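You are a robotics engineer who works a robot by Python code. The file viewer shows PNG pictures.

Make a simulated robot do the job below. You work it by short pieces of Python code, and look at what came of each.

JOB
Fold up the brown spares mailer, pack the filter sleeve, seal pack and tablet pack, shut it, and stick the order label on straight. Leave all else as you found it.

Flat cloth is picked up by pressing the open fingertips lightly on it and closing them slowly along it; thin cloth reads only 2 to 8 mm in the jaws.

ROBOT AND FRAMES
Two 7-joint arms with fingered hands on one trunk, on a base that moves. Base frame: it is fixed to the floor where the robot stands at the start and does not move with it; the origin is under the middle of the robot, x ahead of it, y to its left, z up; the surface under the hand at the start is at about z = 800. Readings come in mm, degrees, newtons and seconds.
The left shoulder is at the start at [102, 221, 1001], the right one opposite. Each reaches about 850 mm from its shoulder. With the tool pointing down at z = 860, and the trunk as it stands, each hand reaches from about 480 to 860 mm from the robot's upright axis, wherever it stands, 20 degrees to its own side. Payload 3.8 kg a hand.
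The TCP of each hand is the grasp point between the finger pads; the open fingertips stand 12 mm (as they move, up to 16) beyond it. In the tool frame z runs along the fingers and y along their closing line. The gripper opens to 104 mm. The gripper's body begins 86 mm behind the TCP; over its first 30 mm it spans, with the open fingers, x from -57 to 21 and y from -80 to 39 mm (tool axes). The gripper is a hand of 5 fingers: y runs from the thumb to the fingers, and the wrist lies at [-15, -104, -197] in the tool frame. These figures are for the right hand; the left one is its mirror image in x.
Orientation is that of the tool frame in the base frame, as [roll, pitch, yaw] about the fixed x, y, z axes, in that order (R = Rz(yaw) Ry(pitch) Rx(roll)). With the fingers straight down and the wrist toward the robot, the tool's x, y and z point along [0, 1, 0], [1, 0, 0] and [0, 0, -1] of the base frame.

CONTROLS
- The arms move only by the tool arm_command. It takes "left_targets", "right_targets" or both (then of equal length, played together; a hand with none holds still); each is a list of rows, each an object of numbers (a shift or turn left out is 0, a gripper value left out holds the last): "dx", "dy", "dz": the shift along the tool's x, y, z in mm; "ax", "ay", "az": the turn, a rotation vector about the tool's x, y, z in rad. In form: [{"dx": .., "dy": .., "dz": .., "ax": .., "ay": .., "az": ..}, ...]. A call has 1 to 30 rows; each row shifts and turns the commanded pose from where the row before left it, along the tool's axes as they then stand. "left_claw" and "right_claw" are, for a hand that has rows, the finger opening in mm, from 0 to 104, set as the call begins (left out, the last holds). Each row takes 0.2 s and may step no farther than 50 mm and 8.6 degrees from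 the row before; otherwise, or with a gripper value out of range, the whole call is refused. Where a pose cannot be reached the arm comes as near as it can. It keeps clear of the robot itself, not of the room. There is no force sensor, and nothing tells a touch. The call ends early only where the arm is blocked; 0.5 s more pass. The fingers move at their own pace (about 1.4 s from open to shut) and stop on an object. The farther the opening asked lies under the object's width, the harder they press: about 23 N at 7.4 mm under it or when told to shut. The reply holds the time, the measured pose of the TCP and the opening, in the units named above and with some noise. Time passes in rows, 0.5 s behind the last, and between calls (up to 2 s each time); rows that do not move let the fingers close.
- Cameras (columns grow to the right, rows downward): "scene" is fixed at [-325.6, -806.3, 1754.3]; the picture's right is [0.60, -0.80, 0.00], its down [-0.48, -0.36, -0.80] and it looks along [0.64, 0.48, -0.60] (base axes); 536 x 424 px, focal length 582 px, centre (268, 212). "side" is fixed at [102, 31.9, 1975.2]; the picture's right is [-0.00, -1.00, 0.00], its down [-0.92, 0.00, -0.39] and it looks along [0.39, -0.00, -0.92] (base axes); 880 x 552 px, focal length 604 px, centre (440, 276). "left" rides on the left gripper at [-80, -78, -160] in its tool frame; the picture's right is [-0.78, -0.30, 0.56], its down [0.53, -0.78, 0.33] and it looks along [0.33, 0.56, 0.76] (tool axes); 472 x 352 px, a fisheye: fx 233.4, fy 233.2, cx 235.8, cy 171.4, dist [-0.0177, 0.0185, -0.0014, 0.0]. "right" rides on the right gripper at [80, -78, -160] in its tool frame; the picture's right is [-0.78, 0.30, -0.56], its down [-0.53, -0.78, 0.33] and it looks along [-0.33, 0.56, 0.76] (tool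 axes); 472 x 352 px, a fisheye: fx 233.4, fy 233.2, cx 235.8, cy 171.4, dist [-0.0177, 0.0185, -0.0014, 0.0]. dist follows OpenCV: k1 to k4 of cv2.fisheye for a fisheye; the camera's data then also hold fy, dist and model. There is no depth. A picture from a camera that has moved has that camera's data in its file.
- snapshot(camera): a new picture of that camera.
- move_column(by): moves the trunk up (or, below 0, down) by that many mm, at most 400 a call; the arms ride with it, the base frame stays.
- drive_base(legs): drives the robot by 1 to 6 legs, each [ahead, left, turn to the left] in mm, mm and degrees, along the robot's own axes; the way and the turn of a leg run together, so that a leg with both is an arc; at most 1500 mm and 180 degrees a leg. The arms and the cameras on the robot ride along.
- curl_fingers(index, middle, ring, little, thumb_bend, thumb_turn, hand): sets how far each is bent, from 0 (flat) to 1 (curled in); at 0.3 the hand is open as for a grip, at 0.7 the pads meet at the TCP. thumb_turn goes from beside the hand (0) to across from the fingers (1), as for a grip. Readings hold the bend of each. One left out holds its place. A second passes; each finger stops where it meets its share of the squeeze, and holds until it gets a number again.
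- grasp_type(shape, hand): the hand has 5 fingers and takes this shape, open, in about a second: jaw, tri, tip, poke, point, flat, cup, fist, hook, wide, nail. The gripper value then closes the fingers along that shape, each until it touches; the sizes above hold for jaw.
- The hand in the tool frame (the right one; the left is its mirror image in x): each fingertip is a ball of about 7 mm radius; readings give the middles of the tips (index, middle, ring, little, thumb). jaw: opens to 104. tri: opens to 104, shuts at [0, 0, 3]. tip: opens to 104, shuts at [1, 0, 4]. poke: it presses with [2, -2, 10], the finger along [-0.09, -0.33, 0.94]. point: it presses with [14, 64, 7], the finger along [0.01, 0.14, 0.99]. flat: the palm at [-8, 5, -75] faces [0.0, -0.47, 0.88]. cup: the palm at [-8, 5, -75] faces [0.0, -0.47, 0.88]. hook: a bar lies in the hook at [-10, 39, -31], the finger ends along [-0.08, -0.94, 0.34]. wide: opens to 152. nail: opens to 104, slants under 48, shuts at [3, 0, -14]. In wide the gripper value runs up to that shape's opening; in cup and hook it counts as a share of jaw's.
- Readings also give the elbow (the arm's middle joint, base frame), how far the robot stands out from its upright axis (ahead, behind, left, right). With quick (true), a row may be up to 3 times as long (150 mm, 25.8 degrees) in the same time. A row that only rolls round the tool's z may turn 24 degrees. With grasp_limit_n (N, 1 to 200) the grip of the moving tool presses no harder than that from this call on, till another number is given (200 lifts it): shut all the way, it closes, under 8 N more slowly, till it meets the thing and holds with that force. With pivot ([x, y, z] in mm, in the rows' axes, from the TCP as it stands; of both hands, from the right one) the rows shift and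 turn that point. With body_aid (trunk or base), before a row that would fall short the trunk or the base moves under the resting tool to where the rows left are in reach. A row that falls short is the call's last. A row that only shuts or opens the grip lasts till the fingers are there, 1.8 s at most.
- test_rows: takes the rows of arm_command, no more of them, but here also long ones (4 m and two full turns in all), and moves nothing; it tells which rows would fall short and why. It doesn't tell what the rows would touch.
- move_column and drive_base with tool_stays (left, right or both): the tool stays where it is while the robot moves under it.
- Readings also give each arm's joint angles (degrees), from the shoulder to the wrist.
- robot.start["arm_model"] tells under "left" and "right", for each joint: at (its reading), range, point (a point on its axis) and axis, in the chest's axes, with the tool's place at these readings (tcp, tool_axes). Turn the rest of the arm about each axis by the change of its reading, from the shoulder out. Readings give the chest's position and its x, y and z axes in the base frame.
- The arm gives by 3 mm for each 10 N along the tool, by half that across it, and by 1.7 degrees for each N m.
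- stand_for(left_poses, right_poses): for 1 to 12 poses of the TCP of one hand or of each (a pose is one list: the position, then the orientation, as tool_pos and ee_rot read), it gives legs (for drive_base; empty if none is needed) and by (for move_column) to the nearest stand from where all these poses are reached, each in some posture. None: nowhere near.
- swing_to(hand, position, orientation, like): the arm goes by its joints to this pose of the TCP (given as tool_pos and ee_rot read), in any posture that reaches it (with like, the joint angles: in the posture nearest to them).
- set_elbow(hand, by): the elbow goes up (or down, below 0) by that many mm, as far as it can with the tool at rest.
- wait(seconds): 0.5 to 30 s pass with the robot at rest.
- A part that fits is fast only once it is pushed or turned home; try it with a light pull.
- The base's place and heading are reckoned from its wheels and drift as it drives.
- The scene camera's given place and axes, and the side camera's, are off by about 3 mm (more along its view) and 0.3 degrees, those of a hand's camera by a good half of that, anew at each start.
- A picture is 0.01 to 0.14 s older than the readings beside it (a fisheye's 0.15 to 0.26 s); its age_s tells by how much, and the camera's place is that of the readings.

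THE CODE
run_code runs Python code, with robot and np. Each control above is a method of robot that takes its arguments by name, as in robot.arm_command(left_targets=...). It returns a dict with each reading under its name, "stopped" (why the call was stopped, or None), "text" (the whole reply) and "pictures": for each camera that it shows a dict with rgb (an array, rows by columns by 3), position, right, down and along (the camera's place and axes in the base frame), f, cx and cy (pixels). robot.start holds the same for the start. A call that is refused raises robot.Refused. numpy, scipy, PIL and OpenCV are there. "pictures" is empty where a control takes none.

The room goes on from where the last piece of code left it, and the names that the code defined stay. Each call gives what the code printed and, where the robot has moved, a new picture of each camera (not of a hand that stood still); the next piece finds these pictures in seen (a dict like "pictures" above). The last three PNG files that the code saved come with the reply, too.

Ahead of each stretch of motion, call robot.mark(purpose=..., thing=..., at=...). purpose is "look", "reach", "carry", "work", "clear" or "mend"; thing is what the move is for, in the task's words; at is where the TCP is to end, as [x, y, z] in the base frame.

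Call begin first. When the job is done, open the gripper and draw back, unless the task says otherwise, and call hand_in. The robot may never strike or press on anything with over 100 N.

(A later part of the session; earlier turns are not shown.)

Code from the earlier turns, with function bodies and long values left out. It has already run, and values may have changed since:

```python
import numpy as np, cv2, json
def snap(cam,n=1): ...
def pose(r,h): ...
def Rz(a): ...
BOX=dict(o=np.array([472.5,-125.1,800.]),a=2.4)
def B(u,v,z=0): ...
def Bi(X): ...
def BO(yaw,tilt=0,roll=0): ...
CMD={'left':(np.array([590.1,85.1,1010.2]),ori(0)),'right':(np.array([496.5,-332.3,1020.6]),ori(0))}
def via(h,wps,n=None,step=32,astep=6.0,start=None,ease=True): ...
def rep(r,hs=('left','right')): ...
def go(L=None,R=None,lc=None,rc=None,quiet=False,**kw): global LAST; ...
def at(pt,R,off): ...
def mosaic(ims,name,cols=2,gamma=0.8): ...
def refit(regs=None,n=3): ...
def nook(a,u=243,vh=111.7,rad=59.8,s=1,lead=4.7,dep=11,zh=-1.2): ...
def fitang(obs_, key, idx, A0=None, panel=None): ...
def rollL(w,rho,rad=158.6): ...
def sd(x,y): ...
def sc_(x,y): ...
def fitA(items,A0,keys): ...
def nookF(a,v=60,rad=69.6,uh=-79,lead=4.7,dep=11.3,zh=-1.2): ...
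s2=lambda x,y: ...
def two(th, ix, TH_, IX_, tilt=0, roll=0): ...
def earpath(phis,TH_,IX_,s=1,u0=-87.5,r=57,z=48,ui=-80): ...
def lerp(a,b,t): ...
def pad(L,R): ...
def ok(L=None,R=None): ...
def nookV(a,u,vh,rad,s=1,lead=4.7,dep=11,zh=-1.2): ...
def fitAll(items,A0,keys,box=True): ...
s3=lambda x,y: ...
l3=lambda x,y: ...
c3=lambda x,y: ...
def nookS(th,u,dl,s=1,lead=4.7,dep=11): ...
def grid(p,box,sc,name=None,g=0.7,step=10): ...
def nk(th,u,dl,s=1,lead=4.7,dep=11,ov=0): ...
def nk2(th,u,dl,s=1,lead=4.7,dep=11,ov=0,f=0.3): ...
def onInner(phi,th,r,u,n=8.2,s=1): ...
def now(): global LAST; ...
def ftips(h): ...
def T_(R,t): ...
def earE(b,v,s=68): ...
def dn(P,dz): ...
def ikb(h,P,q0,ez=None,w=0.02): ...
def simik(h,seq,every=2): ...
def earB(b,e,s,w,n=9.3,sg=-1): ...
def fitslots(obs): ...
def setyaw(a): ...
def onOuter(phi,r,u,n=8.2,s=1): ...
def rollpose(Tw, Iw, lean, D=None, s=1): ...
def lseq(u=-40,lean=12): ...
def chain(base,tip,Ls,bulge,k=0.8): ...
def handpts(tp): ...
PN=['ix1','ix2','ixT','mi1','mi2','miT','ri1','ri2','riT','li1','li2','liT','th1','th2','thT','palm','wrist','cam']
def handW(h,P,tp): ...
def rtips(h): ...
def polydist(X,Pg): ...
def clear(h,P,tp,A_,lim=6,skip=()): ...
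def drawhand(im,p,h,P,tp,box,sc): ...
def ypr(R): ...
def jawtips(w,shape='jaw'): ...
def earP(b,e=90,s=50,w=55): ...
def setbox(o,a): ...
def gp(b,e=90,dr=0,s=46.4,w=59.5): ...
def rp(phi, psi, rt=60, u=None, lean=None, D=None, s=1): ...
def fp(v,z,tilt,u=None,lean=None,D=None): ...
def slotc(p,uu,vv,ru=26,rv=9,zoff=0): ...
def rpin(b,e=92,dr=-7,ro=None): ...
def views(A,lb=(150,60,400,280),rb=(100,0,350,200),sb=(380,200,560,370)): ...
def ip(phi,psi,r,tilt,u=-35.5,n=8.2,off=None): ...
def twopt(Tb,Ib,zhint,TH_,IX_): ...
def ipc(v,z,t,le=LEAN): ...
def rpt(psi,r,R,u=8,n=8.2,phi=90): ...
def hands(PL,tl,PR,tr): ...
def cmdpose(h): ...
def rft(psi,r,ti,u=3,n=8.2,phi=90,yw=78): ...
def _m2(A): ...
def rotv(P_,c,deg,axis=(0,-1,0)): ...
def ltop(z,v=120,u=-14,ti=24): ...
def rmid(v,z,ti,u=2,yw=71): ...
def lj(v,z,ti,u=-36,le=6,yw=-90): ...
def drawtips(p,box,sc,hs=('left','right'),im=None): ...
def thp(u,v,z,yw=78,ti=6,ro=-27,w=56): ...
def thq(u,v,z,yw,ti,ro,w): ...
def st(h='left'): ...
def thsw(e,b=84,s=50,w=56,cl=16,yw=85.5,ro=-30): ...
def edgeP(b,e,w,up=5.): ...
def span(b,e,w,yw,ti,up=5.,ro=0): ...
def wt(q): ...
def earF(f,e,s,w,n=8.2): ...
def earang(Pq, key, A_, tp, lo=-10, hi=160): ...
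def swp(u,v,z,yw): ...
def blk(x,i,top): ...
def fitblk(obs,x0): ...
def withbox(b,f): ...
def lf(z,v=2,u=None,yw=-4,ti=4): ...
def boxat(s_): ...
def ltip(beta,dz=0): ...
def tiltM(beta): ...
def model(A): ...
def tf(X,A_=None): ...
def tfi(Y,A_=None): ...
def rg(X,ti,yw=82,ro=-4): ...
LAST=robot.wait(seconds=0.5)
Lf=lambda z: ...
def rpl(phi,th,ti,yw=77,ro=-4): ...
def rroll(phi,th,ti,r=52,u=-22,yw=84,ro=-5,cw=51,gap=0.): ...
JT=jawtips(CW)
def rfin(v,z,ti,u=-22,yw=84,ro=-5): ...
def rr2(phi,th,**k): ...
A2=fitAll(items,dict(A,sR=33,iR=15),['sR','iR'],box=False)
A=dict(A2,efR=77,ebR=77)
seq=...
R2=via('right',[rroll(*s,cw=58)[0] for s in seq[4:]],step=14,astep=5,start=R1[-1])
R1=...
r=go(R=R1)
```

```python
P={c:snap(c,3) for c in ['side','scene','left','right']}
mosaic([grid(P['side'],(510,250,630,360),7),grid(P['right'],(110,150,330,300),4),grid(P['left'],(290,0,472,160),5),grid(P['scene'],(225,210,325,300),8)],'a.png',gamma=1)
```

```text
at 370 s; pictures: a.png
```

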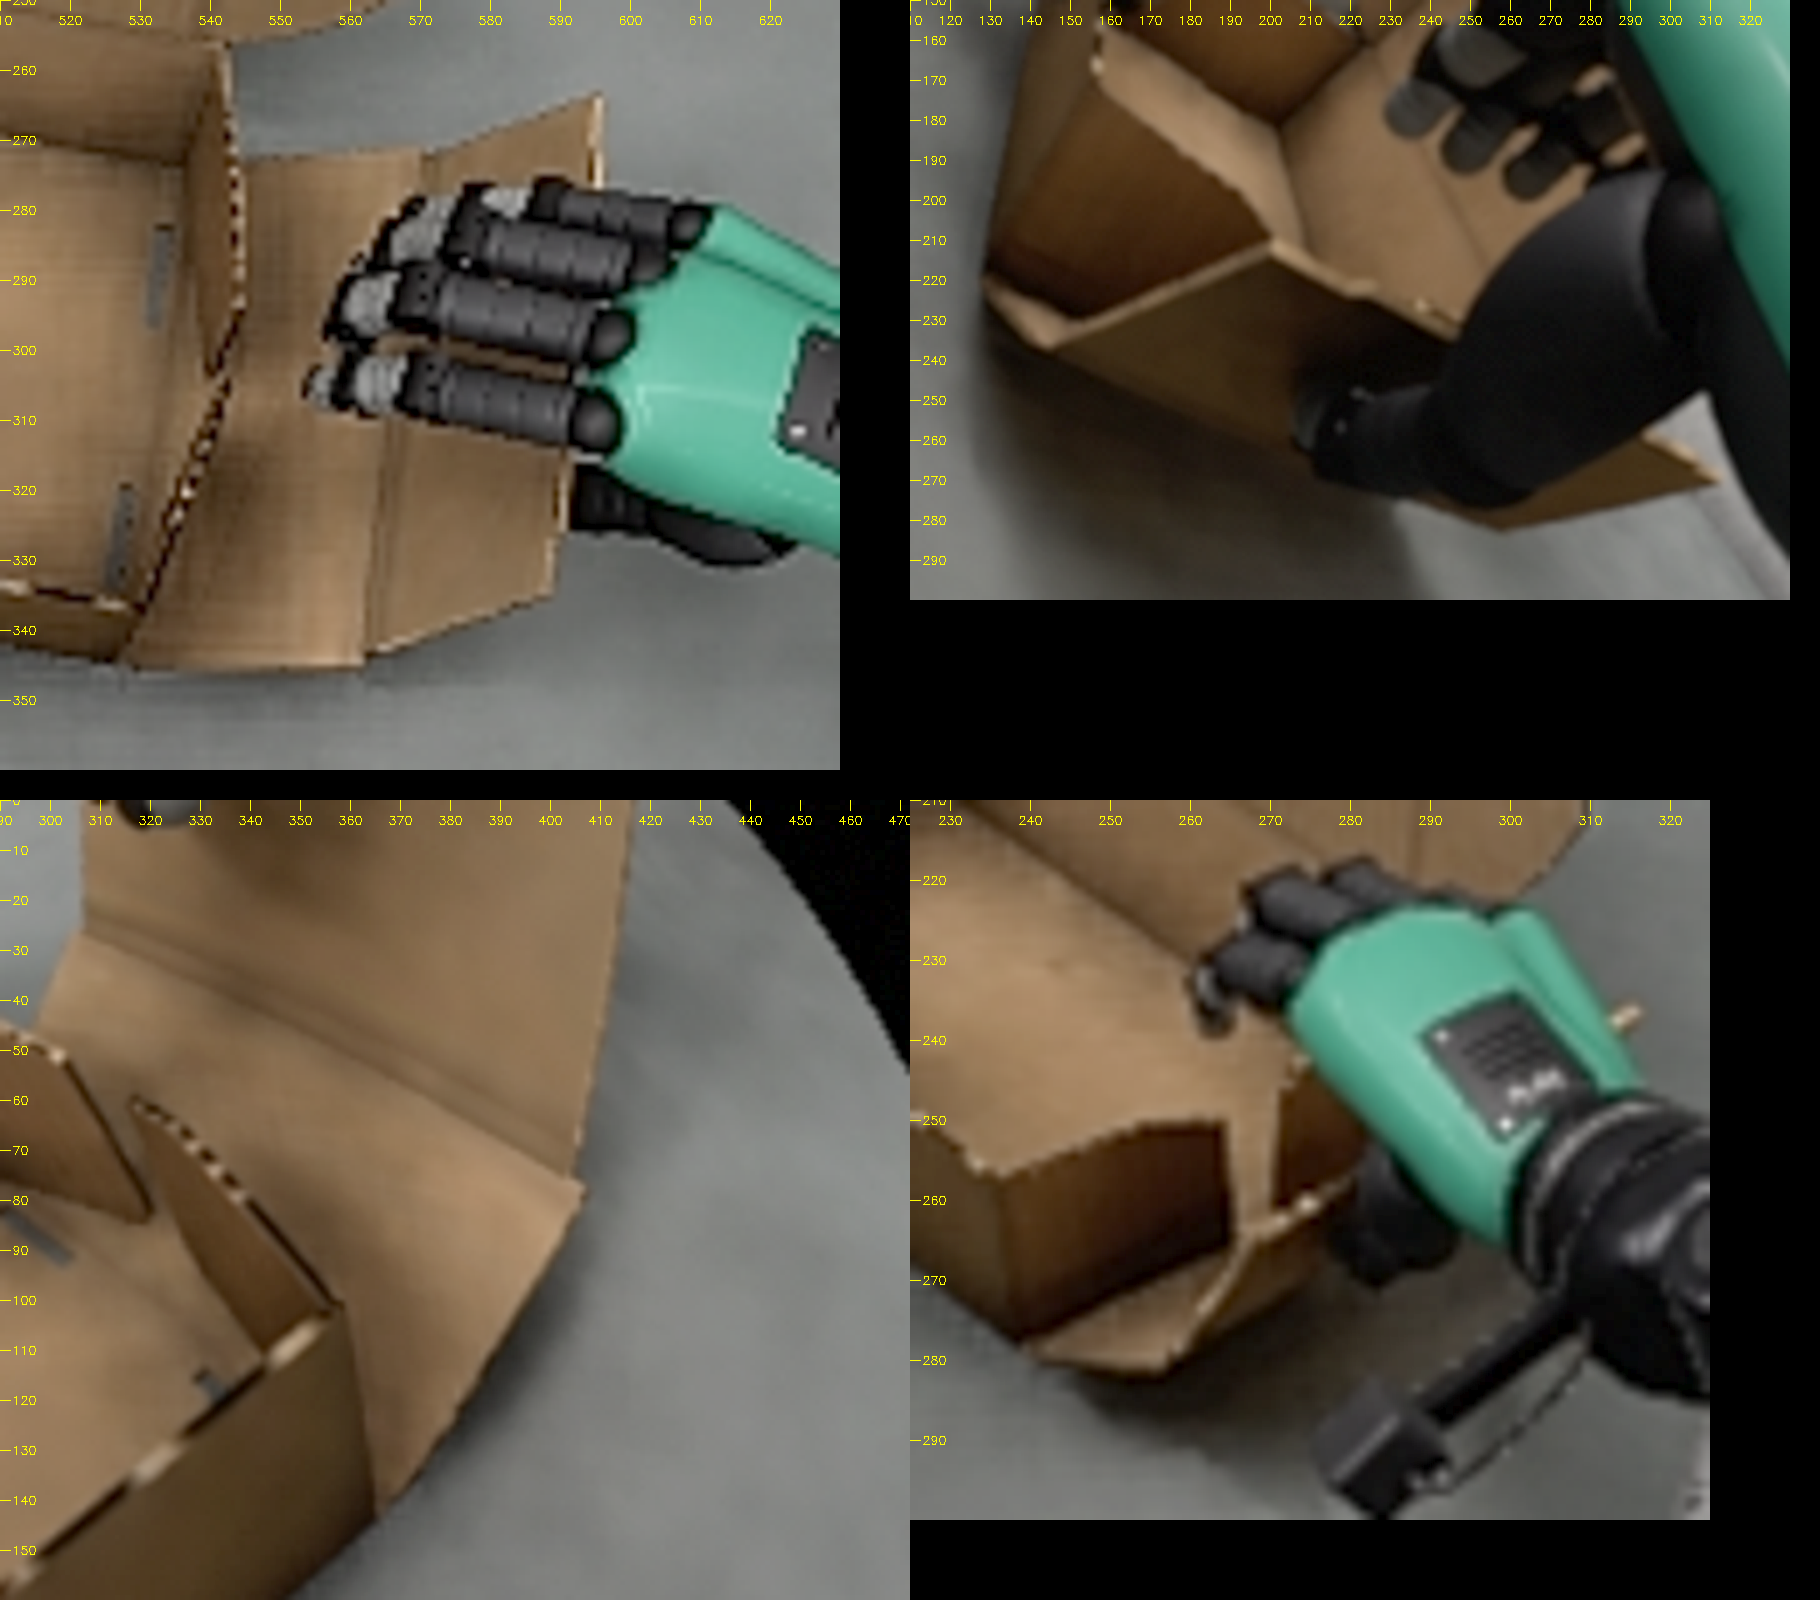

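```python
items=[((P['side'],588.5,334.5),'iR',1),((P['side'],595.5,263.3),'iR',2),((P['side'],562,345.2),'sR',1),((P['side'],570.3,271.3),'sR',2),((P['side'],528,345),'sR',0),((P['left'],406.5,78),'sR',1),((P['left'],366,143),'sR',0),((P['right'],200,212),'iR',1),((P['right'],312,270),'iR',2),((P['right'],145,236),'sR',1)]
A2=fitAll(items,dict(A,sR=36,iR=30),['sR','iR'],box=False)
M=model(A2)
for k in ['sR','iR','efR','ebR']: print(k,M[k].round(0))
print(clear('right',pose(LAST,'right'),JT,A2,6))
import linecache
ks=[k for k in linecache.cache if not k.startswith('/')];print(ks[-14:])
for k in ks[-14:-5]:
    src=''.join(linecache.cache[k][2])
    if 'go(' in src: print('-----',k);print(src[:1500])
```

```text
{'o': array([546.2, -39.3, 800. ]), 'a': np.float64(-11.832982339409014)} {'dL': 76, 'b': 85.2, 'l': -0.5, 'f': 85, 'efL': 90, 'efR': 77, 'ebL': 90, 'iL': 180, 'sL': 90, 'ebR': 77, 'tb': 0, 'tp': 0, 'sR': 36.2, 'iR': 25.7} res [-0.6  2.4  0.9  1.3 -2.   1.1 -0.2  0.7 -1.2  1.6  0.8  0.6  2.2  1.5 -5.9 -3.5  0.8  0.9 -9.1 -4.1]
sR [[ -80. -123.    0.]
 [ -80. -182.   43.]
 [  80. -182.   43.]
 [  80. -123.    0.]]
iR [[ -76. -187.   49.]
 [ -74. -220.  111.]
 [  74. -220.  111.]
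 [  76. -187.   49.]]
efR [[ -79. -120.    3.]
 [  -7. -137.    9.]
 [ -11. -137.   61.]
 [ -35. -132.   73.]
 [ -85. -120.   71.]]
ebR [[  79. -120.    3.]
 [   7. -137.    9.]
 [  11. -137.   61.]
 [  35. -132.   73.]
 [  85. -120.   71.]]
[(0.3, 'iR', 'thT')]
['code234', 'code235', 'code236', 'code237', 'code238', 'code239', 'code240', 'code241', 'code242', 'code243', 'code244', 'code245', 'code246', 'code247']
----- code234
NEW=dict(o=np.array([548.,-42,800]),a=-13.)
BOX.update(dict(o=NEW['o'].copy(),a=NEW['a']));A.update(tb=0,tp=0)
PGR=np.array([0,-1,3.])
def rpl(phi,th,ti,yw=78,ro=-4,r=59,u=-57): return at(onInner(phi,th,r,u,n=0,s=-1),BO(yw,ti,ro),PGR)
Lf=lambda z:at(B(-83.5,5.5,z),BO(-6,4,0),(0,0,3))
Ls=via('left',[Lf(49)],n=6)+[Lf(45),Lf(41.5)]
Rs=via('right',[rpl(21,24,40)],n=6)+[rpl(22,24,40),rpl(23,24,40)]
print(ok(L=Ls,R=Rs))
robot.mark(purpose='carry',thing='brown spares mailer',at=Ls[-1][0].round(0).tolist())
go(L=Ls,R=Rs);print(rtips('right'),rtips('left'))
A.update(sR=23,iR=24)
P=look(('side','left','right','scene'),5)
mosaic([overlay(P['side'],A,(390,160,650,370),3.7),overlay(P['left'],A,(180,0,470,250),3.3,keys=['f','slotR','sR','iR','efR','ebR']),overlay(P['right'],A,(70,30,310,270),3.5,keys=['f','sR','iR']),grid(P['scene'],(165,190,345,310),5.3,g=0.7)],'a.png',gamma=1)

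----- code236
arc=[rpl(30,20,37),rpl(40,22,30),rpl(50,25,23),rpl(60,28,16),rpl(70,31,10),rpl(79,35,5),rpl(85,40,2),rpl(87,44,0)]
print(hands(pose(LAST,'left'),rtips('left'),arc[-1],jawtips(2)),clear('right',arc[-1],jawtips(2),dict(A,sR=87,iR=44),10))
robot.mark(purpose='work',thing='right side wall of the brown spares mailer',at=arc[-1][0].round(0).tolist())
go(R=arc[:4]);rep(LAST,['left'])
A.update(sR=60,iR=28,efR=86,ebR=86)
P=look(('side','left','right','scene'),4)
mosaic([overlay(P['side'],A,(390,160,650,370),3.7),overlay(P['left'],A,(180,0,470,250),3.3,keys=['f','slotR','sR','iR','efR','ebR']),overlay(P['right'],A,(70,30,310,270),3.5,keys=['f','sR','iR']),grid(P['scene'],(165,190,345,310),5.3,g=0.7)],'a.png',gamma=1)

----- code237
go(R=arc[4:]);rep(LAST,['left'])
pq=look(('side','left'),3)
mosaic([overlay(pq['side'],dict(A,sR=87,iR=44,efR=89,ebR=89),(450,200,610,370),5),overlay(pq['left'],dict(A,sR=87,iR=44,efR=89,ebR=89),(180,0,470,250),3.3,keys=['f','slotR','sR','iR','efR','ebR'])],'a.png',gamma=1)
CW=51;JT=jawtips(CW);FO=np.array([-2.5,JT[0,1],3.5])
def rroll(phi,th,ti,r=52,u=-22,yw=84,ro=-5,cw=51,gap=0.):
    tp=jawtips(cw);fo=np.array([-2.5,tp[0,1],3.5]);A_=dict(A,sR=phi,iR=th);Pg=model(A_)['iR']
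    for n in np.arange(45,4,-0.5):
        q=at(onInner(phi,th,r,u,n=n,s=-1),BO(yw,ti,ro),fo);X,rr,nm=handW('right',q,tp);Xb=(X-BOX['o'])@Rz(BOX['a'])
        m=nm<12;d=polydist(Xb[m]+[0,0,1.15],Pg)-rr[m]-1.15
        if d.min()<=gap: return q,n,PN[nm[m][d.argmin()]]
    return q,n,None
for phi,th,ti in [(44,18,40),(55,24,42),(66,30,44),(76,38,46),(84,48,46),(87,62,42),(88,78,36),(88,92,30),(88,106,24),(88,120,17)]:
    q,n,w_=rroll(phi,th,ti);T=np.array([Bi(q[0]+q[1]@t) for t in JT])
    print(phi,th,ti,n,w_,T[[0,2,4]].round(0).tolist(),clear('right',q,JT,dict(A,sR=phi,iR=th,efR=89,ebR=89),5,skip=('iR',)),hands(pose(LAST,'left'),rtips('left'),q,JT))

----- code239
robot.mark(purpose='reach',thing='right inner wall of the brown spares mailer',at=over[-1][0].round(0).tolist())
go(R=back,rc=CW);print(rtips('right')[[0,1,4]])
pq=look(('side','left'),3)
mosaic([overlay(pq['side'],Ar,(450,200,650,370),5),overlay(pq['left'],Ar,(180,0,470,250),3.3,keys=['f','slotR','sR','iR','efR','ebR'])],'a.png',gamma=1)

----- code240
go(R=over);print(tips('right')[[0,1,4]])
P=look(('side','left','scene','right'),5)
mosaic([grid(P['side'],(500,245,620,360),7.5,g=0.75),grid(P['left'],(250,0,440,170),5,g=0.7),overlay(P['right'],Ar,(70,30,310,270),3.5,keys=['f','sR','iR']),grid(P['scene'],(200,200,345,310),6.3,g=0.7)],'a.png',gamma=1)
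at 370 s; pictures: none, as the robot has not moved
```

```python
A=dict(A2)
def rboth(phi,th,cw=58,r=48,tis=np.arange(30,66,1.),gap=1.0,**k):
    tp=jawtips(cw);best=None
    for ti in tis:
        q,n,w_=rroll(phi,th,ti,r=r,cw=cw,**k)
        X,rr,nm=handW('right',q,tp);Xb=(X-BOX['o'])@Rz(BOX['a']);m=np.array([PN[j].startswith('th') for j in nm])
        d=(polydist(Xb[m]+[0,0,1.15],model(dict(A,sR=phi,iR=th))['sR'])-rr[m]-1.15).min()
        if d<=gap: return q,ti,d,n
    return q,ti,d,n
for ph,th in [(37,60),(37,80),(37,95),(37,105),(45,102),(55,98),(65,95),(75,92),(83,90),(88,92)]:
    q,ti,d,n=rboth(ph,th,tis=np.arange(15,66,1.))
    T=(q[0]+JT@q[1].T-BOX['o'])@Rz(BOX['a'])
    print(ph,th,'ti',ti,'gap',round(d,1),n,'idx',T[0].round(0),'th',T[4].round(0),clear('right',q,JT,dict(A,sR=ph,iR=th,efR=85,ebR=85),3,skip=('iR','sR')),ok(R=via('right',[q])))
```

```text
37 60 ti 65.0 gap 30.8 9.5 idx [ -30. -187.   98.] th [ -28. -219.   32.] [] True
37 80 ti 65.0 gap 14.6 9.5 idx [ -30. -168.   97.] th [ -28. -201.   31.] [] True
37 95 ti 65.0 gap 9.4 9.0 idx [ -30. -155.   91.] th [ -28. -188.   26.] [] True
37 105 ti 65.0 gap 9.0 9.0 idx [ -30. -148.   86.] th [ -28. -181.   21.] [] True
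45 102 ti 65.0 gap 6.2 9.0 idx [ -30. -137.   91.] th [ -28. -170.   26.] [] True
55 98 ti 65.0 gap 1.1 9.0 idx [ -30. -123.   95.] th [ -28. -156.   30.] [] True
65 95 ti 56.0 gap 0.7 9.0 idx [ -30. -108.   96.] th [ -29. -150.   37.] [] True
75 92 ti 47.0 gap 0.4 8.5 idx [-30. -92.  94.] th [ -30. -143.   42.] [] True
83 90 ti 39.0 gap 0.7 8.5 idx [-30. -80.  91.] th [ -31. -138.   46.] [] True
88 92 ti 33.0 gap 0.9 8.5 idx [-30. -71.  85.] th [ -31. -134.   47.] [(0.7, 'efR', 'thT')] True
at 370 s; pictures: scene, side
```

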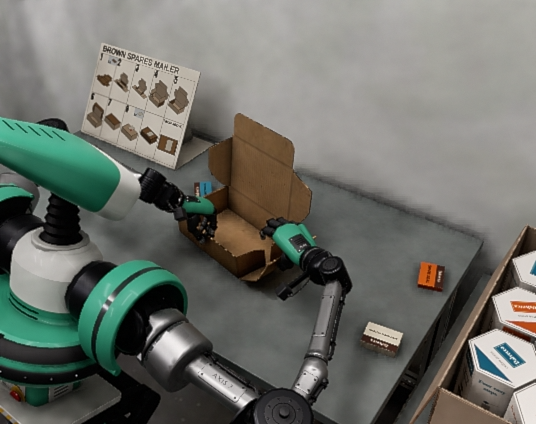

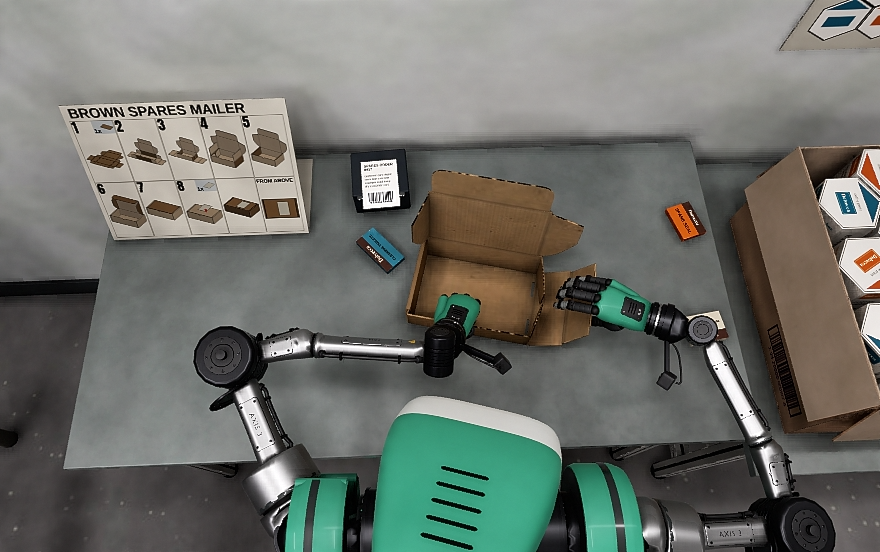

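```python
import re
def thpose(phi,rt,ti,cw=48,u=-42,yw=86,ro=-5,n=8.2):
    tp=jawtips(cw);return at(onOuter(phi,rt,u,n=n,s=-1),BO(yw,ti,ro),tp[4])
def impl(q,phi,cw=48,lo=60):
    tp=jawtips(cw);X,rr,nm=handW('right',q,tp);Xb=(X-BOX['o'])@Rz(BOX['a']);m=nm<12
    for th in np.arange(179,lo,-1.):
        d=(polydist(Xb[m]+[0,0,1.15],model(dict(A,sR=phi,iR=th))['iR'])-rr[m]-1.15).min()
        if d<=0: return th
def earclear(phi,th,e=80):
    M=model(dict(A,sR=phi,iR=th,efR=e,ebR=e));X=np.vstack([np.linspace(M[k][i],M[k][i+1],10) for k in('efR','ebR') for i in (1,2,3)])
    return polydist(X+[0,0,1.15],M['iR']).min().round(1)
def bt(q,cw): return (q[0]+jawtips(cw)@q[1].T-BOX['o'])@Rz(BOX['a'])
def wristz(q): return Bi(q[0]+q[1]@np.array([-15,-104,-197.])).round(0)
for ph,rt,ti in [(37,66,58),(37,66,55),(44,66,56),(52,65,52),(62,64,46),(74,63,39),(84,62,32),(88,60,24),(88,56,14),(88,48,6),(88,38,2)]:
    q=thpose(ph,rt,ti);th=impl(q,ph);T=bt(q,48)
    print(ph,rt,ti,'th',th,'ear',earclear(ph,th,min(89,77+(ph-37)*0.4)),'idx',T[0].round(0),'ring',T[2].round(0),'thb',T[4].round(0),clear('right',q,jawtips(48),dict(A,sR=ph,iR=th,efR=88,ebR=88),3,skip=('iR',)),wristz(q))
```

```text
37 66 58 th 108.0 ear 9.6 idx [ -45. -146.   85.] ring [ -13. -153.   89.] thb [ -42. -181.   32.] [(0.1, 'sR', 'thT')] [ -59. -388.   77.]
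37 66 55 th 111.0 ear 6.7 idx [ -45. -143.   83.] ring [ -13. -150.   87.] thb [ -42. -181.   32.] [(0.1, 'sR', 'thT')] [ -59. -385.   88.]
44 66 56 th 102.0 ear 12.1 idx [ -45. -139.   90.] ring [ -13. -146.   95.] thb [ -42. -176.   39.] [(0.1, 'sR', 'thT')] [ -59. -382.   91.]
52 65 52 th 99.0 ear 11.1 idx [ -45. -129.   94.] ring [ -12. -136.   98.] thb [ -42. -169.   45.] [(0.1, 'sR', 'thT')] [ -59. -371.  111.]
62 64 46 th 95.0 ear 9.9 idx [ -45. -115.   96.] ring [ -12. -121.  101.] thb [ -42. -160.   51.] [(0.1, 'sR', 'thT')] [ -58. -354.  139.]
74 63 39 th 90.0 ear 7.4 idx [-44. -98.  96.] ring [ -12. -104.  101.] thb [ -42. -148.   57.] [(0.1, 'sR', 'thT')] [ -57. -330.  167.]
84 62 32 th 88.0 ear 4.9 idx [-44. -83.  92.] ring [-11. -88.  98.] thb [ -42. -138.   60.] [(0.1, 'sR', 'thT')] [ -56. -304.  191.]
88 60 24 th 95.0 ear 4.0 idx [-44. -75.  83.] ring [-11. -79.  89.] thb [ -42. -133.   58.] [(0.1, 'sR', 'thT')] [ -55. -280.  212.]
88 56 14 th 111.0 ear 3.5 idx [-44. -71.  68.] ring [-11. -74.  75.] thb [ -42. -133.   54.] [(0.1, 'sR', 'thT')] [ -53. -251.  231.]
88 48 6 th 126.0 ear 3.0 idx [-43. -70.  52.] ring [-11. -72.  58.] thb [ -42. -133.   46.] [(0.1, 'sR', 'thT'), (3.0, 'efR', 'thT')] [ -51. -225.  238.]
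88 38 2 th 136.0 ear 2.8 idx [-43. -69.  37.] ring [-10. -71.  44.] thb [ -42. -133.   36.] [(0.1, 'sR', 'thT'), (2.7, 'efR', 'thT')] [ -50. -211.  234.]
at 370 s; pictures: none, as the robot has not moved
```

```python
tp48=jawtips(48);FO48=np.array([-2.5,tp48[0,1],3.5])
def rf48(v,z,ti,u=-37,yw=86,ro=-5): return at(B(u,v,z),BO(yw,ti,ro),FO48)
arc=[rroll(36.5,th,ti,r=r_,u=-37,yw=86,cw=48)[0] for th,ti,r_ in [(30,45,49),(50,49,48),(70,53,47),(90,56,47)]]
W=[rf48(-200,129,42,u=-28),rf48(-236,124,42,u=-34),rf48(-244,106,43)]+arc+[thpose(37,66,57),thpose(44,66,56)]
R1=via('right',W,step=17,astep=4)
Ar=dict(A,iR=18)
for q in R1:
    T=bt(q,48);print(T[0].round(0),T[4].round(0),wristz(q),clear('right',q,tp48,Ar,4)[:3])
print(len(R1),ok(R=R1))
R2=via('right',[thpose(*x) for x in [(52,65,52),(62,64,46),(74,63,39),(84,62,32),(88,60,24)]],start=R1[-1],step=12,astep=4);print(len(R2),ok(R=R1+R2))
```

```text
[ -32. -170.  124.] [ -31. -218.   83.] [ -51. -404.  184.] [(-4.5, 'iR', 'thT')]
[ -33. -180.  127.] [ -32. -228.   86.] [ -50. -415.  186.] [(2.5, 'iR', 'thT')]
[ -35. -192.  128.] [ -33. -240.   87.] [ -50. -426.  188.] []
[ -37. -206.  128.] [ -35. -254.   87.] [ -50. -441.  188.] []
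[ -40. -223.  126.] [ -37. -272.   85.] [ -53. -458.  186.] []
[ -43. -237.  122.] [ -41. -285.   80.] [ -56. -472.  180.] []
[ -45. -243.  104.] [ -43. -290.   62.] [ -58. -479.  158.] []
[ -45. -227.   90.] [ -43. -274.   47.] [ -59. -465.  140.] [(-5.1, 'iR', 'ixT'), (-5.0, 'iR', 'miT'), (-1.8, 'iR', 'riT')]
[ -45. -209.   90.] [ -43. -254.   45.] [ -59. -448.  131.] [(-6.7, 'iR', 'liT'), (-3.1, 'iR', 'riT'), (-2.2, 'iR', 'miT')]
[ -45. -193.   96.] [ -42. -235.   49.] [ -59. -434.  123.] []
[ -45. -178.   96.] [ -42. -218.   47.] [ -59. -420.  110.] []
[ -45. -165.   94.] [ -42. -203.   43.] [ -59. -408.   98.] []
[ -45. -155.   89.] [ -42. -191.   37.] [ -59. -397.   88.] [(1.3, 'iR', 'palm'), (2.1, 'sR', 'thT'), (2.7, 'iR', 'thT')]
[ -45. -146.   84.] [ -42. -182.   32.] [ -59. -388.   81.] [(-7.6, 'iR', 'palm'), (-0.3, 'sR', 'thT'), (0.3, 'iR', 'ix1')]
[ -45. -139.   90.] [ -42. -176.   39.] [ -59. -382.   91.] [(-7.4, 'sR', 'thT'), (-4.1, 'iR', 'palm'), (-2.3, 'iR', 'thT')]
15 True
10 True
at 370 s; pictures: scene, side
```

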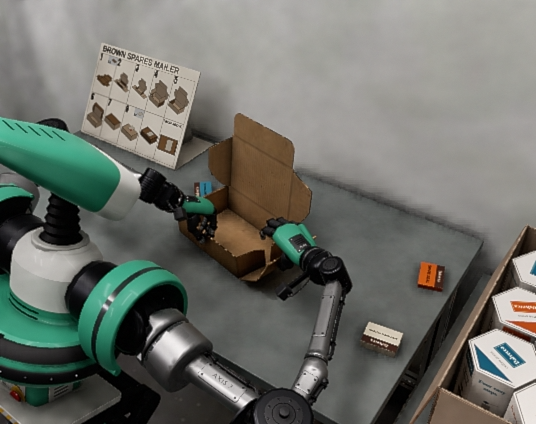

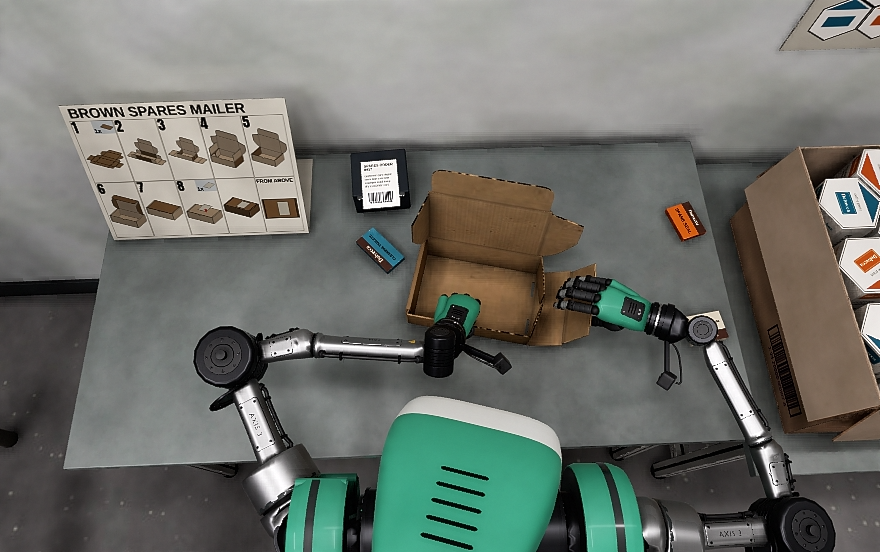

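```python
simik('right',R1+R2)
```

```text
0 [-13.  77.  34. 118. 151. -52. -76.] 0.0 [  97. -509.  948.]
2 [-13.  75.  37. 115. 151. -57. -75.] 0.0 [  90. -507.  939.]
4 [-14.  71.  41. 113. 149. -64. -75.] 0.0 [  78. -503.  925.]
6 [-16.  67.  40. 111. 148. -68. -79.] 0.0 [  65. -497.  909.]
8 [-13.  67.  33. 113. 151. -61. -83.] 0.0 [  70. -496.  905.]
10 [ -7.  66.  23. 115. 155. -56. -87.] 0.0 [  78. -492.  892.]
12 [ -2.  64.  15. 116. 156. -53. -91.] 0.0 [  85. -486.  878.]
14 [  1.  65.  11. 117. 156. -50. -90.] 0.0 [  93. -488.  880.]
16 [  2.  70.  11. 119. 154. -46. -87.] 0.0 [ 102. -497.  904.]
18 [  7.  79.   6. 122. 153. -41. -82.] 0.0 [ 120. -508.  945.]
20 [ 32.  79. -13. 124. 136. -41. -63.] 0.0 [ 143. -506.  949.]
22 [ 46.  75. -23. 124. 121. -46. -47.] 0.0 [ 166. -500.  937.]
24 [ 52.  72. -27. 124. 113. -51. -40.] 0.0 [ 180. -495.  932.]
at 370 s; pictures: none, as the robot has not moved
```

```python
robot.mark(purpose='mend',thing='right side wall of the brown spares mailer',at=[float(x) for x in R1[7][0]])
r=go(R=R1[:2],rc=58,quiet=True) if False else None
# keep the thumb off the panel while leaving: shift the first rows out a little
R1b=[(p+Rz(BOX['a'])@np.array([0,-5.*(i==0)-3.*(i==1),2.*(i==0)]),R_) for i,(p,R_) in enumerate(R1)]
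r=go(R=R1b,rc=48);rep(r,['left']);st('right')
P={c:snap(c) for c in ['side','scene','left','right']}
views(dict(A,sR=44,iR=102),sb=(400,200,640,380),lb=(200,0,450,220),rb=(90,90,340,290))
```

```text
t 373.2 stopped: None
  right box [ -40.9 -160.6   68.3] err [ 0.1 -0.2  1.6] rot err [-0.3 -0.2  0.7] w 49.5 q [  7  52  13 117 140 -57 -78] elb [  95 -458  827]
t 373.2 stopped: None
  left box [-81.1   4.5  51. ] err [ 0.  -0.5  6.5] rot err [0.1 0.8 0.5] w 0.1 q [117  35 -90 128  59 -80  79] elb [ 356  363 1037]
right idx [ -45.  -139.    91.9] mid [ -28.7 -141.1   91.4] ring [ -13.2 -146.4   95.5] th [ -41.3 -176.7   38.4] bend [0.52, 0.52, 0.52, 0.51, 0.51, 1.0]
at 373 s; pictures: scene, right, side, a.png
```

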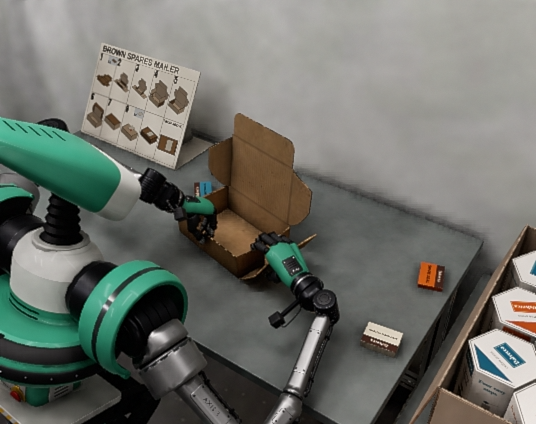

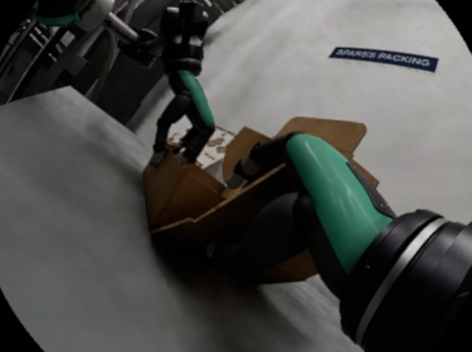

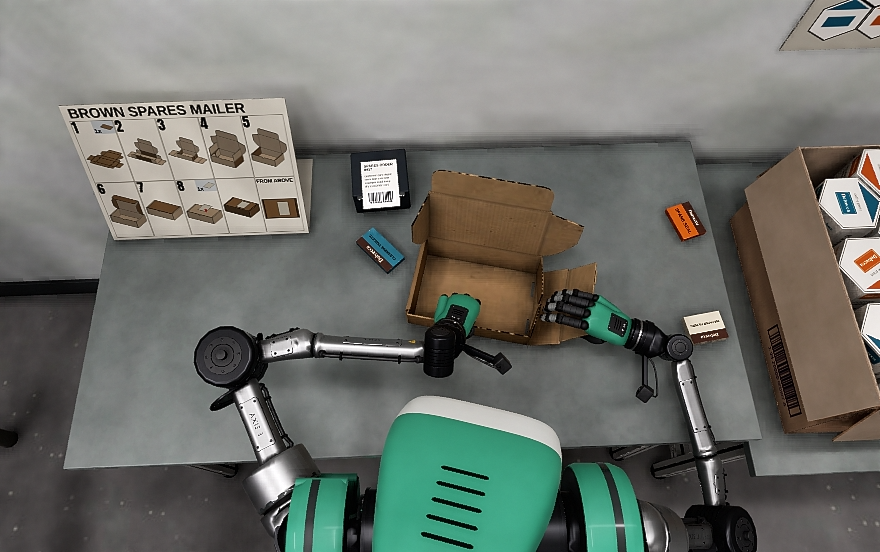

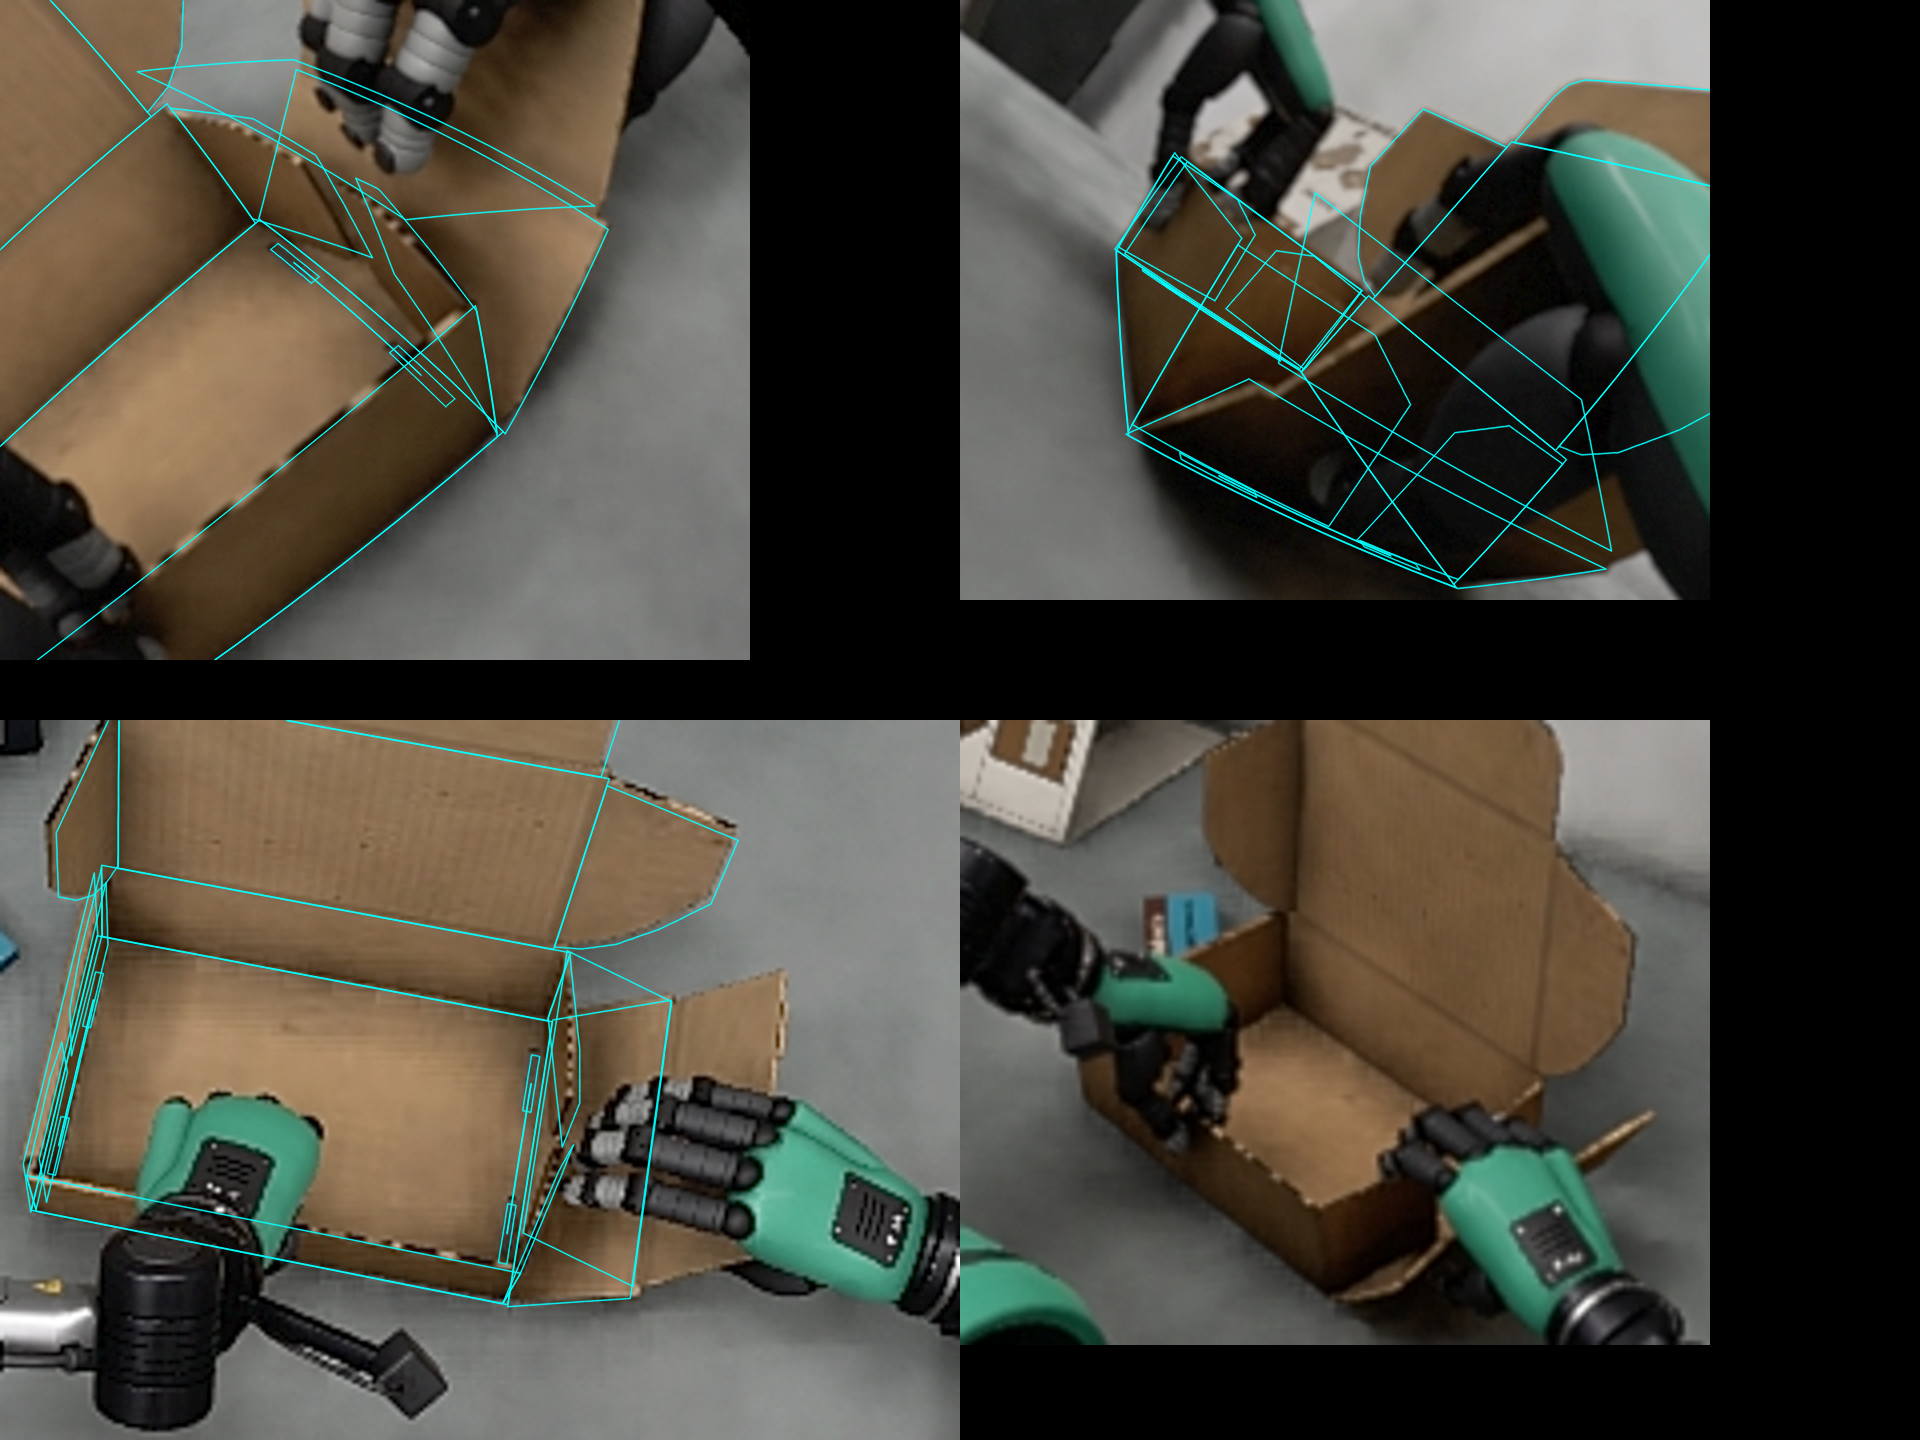

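```python
P={c:snap(c,3) for c in ['side','scene','left','right']}
mosaic([grid(P['side'],(510,250,630,360),7),grid(P['right'],(130,130,330,300),4.2,g=0.5),grid(P['left'],(290,0,472,160),4.6),grid(P['scene'],(225,210,325,300),8)],'a.png',gamma=1)
W=[rf48(-168,113,52),rf48(-205,130,47),rf48(-246,124,44),rf48(-264,102,43),rf48(-259,84,43)]
R1=via('right',W,step=20,astep=4)
for q in R1:
    T=bt(q,48);print(T[0].round(0),T[4].round(0),wristz(q),[clear('right',q,tp48,dict(A,iR=t),6)[:1] for t in (4,12,25)])
```

```text
[ -45. -147.   98.] [ -42. -185.   47.] [ -59. -389.  104.] [[(-9.9, 'iR', 'th1')], [(-7.4, 'iR', 'thT')], [(-6.3, 'iR', 'thT')]]
[ -45. -157.  106.] [ -42. -196.   56.] [ -59. -399.  118.] [[(-8.1, 'iR', 'thT')], [(-7.8, 'iR', 'thT')], [(-4.2, 'iR', 'thT')]]
[ -45. -170.  115.] [ -42. -211.   66.] [ -59. -412.  135.] [[(-8.0, 'iR', 'thT')], [(-3.5, 'iR', 'thT')], [(3.9, 'iR', 'thT')]]
[ -45. -188.  125.] [ -42. -230.   79.] [ -59. -428.  155.] [[(-5.3, 'iR', 'thT')], [(2.5, 'iR', 'thT')], []]
[ -45. -208.  129.] [ -43. -252.   84.] [ -59. -447.  169.] [[(5.0, 'iR', 'thT')], [], []]
[ -45. -231.  127.] [ -43. -277.   83.] [ -59. -469.  173.] [[], [], []]
[ -45. -249.  122.] [ -43. -296.   79.] [ -59. -486.  173.] [[], [], []]
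[ -45. -261.  107.] [ -43. -309.   65.] [ -58. -498.  162.] [[], [], []]
[ -45. -262.   95.] [ -43. -310.   53.] [ -58. -498.  150.] [[], [], []]
[ -45. -258.   83.] [ -43. -305.   42.] [ -58. -494.  139.] [[], [], []]
at 373 s; pictures: a.png
```

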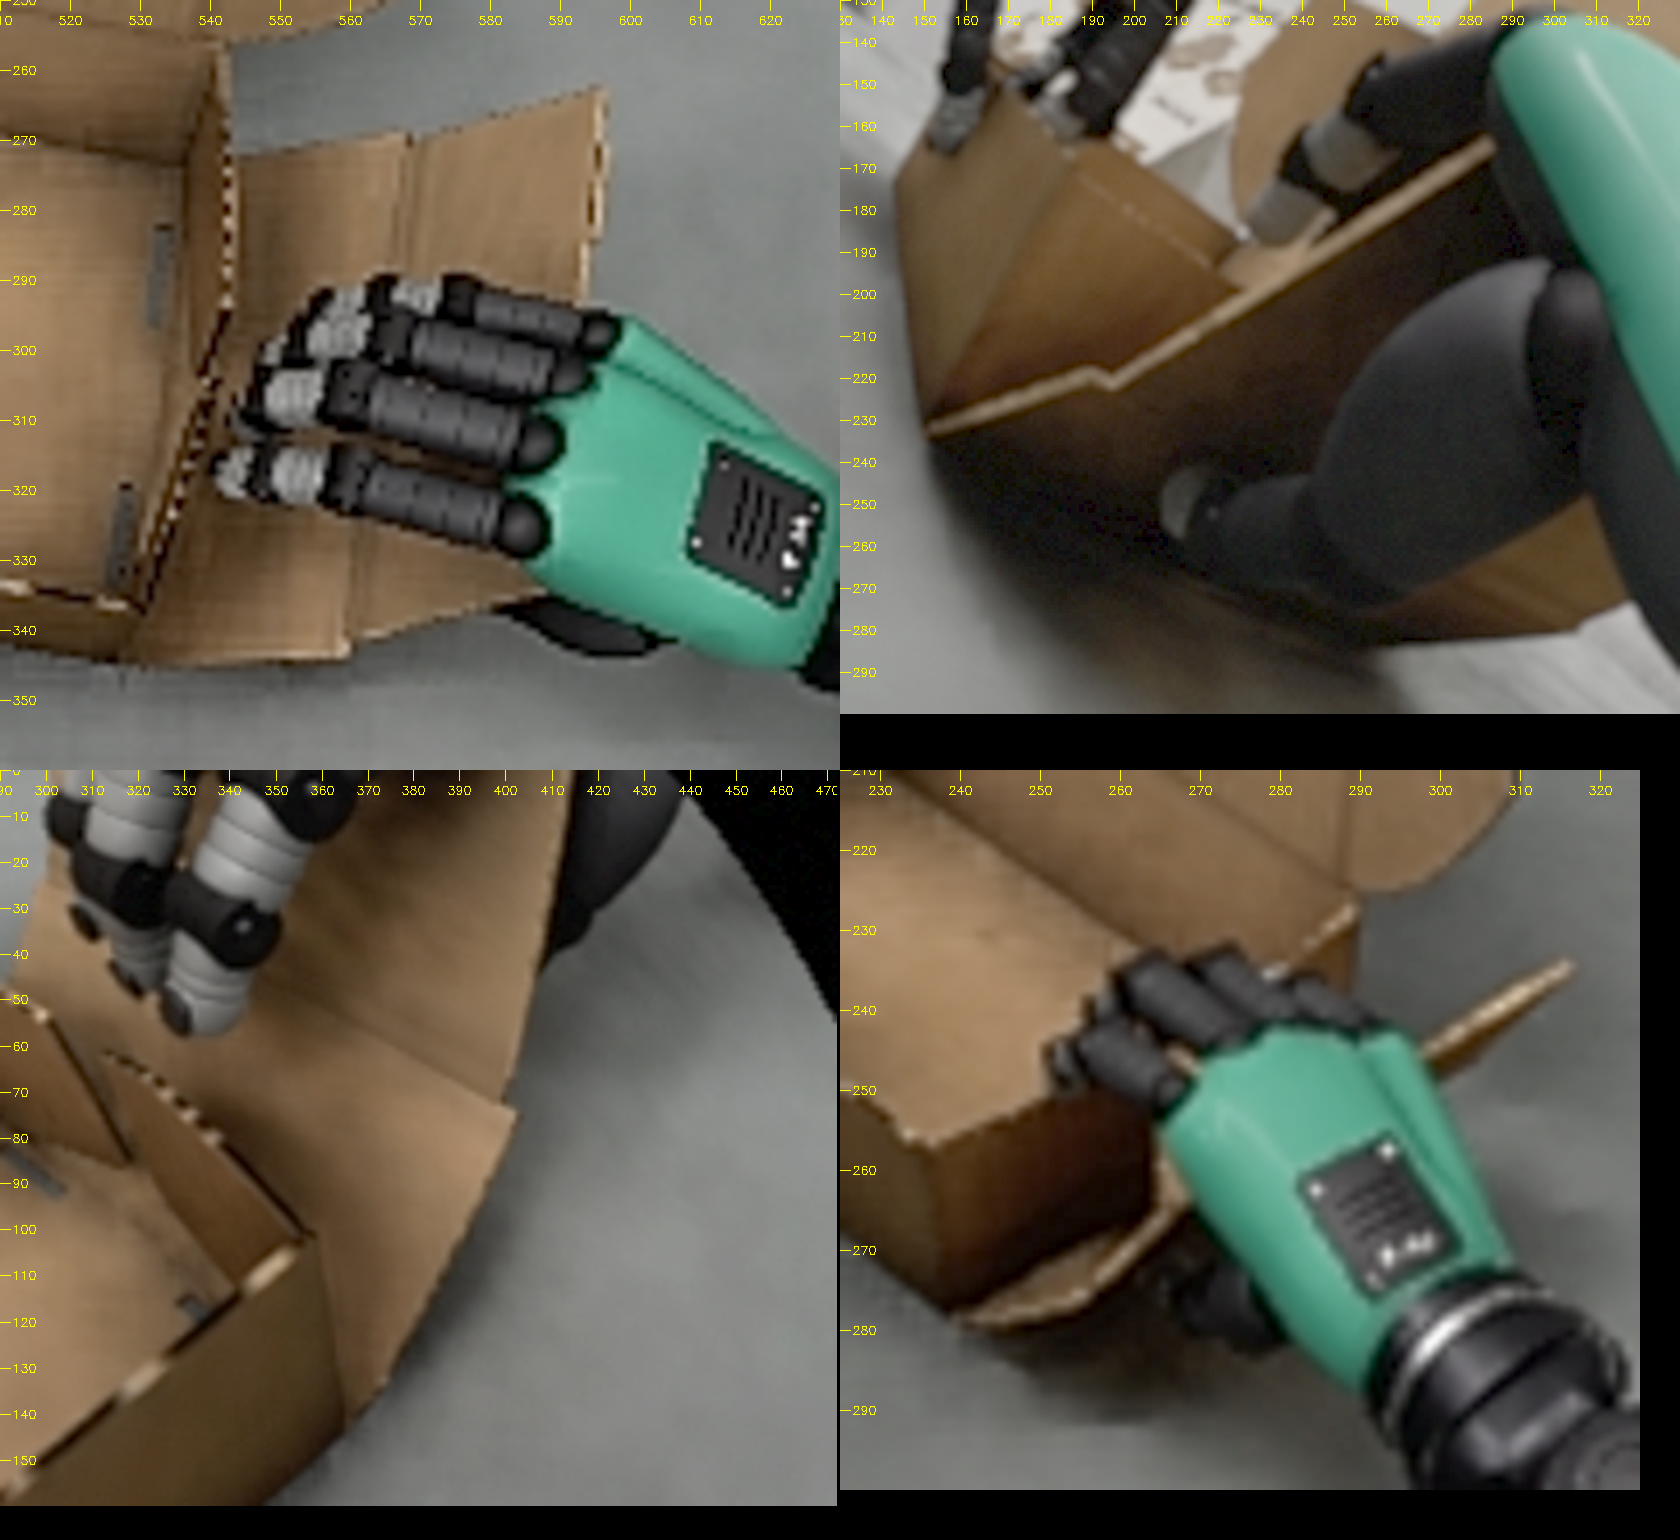

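```python
items=[((P['side'],595.5,262.3),'iR',2),((P['side'],559.5,344),'sR',1),((P['side'],568,269),'sR',2),((P['side'],528,345),'sR',0),((P['left'],402,74),'sR',1),((P['left'],365,142),'sR',0),((P['right'],191,219),'sR',1),((P['scene'],316,234.5),'iR',2)]
A2=fitAll(items,dict(A,sR=44,iR=12),['sR','iR'],box=False)
print(model(A2)['iR'].round(0),clear('right',pose(LAST,'right'),tp48,A2,6))
W=[rf48(-162,90,54),rf48(-190,111,51),rf48(-218,127,47),rf48(-250,123,44),rf48(-266,102,43),rf48(-261,82,43)]
R1=via('right',W,step=20,astep=4)
for q in R1:
    T=bt(q,48);print(T[0].round(0),T[4].round(0),wristz(q),[clear('right',q,tp48,dict(A,iR=t),6)[:1] for t in (4,12,25)])
print(ok(R=R1))
```

```text
{'o': array([546.2, -39.3, 800. ]), 'a': np.float64(-11.832982339409014)} {'dL': 76, 'b': 85.2, 'l': -0.5, 'f': 85, 'efL': 90, 'efR': 77, 'ebL': 90, 'iL': 180, 'sL': 90, 'ebR': 77, 'tb': 0, 'tp': 0, 'sR': 43.0, 'iR': 15.3} res [ 0.4  1.1 -1.7  0.7 -0.   1.2 -1.2  1.6  1.2  2.5  3.2  2.4 -5.3 -1.4 -0.9 -0.4]
[[ -76. -181.   56.]
 [ -74. -219.  116.]
 [  74. -219.  116.]
 [  76. -181.   56.]] [(-6.4, 'iR', 'palm'), (-2.1, 'sR', 'thT'), (-1.6, 'iR', 'ix1'), (2.1, 'iR', 'li1'), (2.2, 'iR', 'mi1'), (2.2, 'iR', 'ri1'), (4.3, 'iR', 'thT')]
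[ -45. -151.   90.] [ -42. -189.   39.] [ -59. -393.   95.] [[(-2.9, 'iR', 'th1')], [(-0.9, 'sR', 'thT')], [(-0.9, 'sR', 'thT')]]
[ -45. -164.   90.] [ -42. -202.   40.] [ -59. -406.  100.] [[], [], [(5.0, 'iR', 'ix1')]]
[ -45. -177.   99.] [ -42. -217.   50.] [ -59. -418.  116.] [[], [], []]
[ -45. -193.  113.] [ -42. -234.   66.] [ -59. -434.  137.] [[], [], []]
[ -45. -211.  126.] [ -43. -255.   80.] [ -59. -451.  161.] [[], [], []]
[ -45. -233.  125.] [ -43. -279.   81.] [ -59. -471.  170.] [[], [], []]
[ -45. -252.  121.] [ -43. -299.   79.] [ -59. -489.  173.] [[], [], []]
[ -45. -264.  106.] [ -43. -311.   64.] [ -58. -500.  161.] [[], [], []]
[ -45. -264.   93.] [ -43. -312.   51.] [ -58. -500.  149.] [[], [], []]
[ -45. -260.   81.] [ -43. -307.   40.] [ -58. -496.  137.] [[], [], []]
True
at 373 s; pictures: scene, side
```

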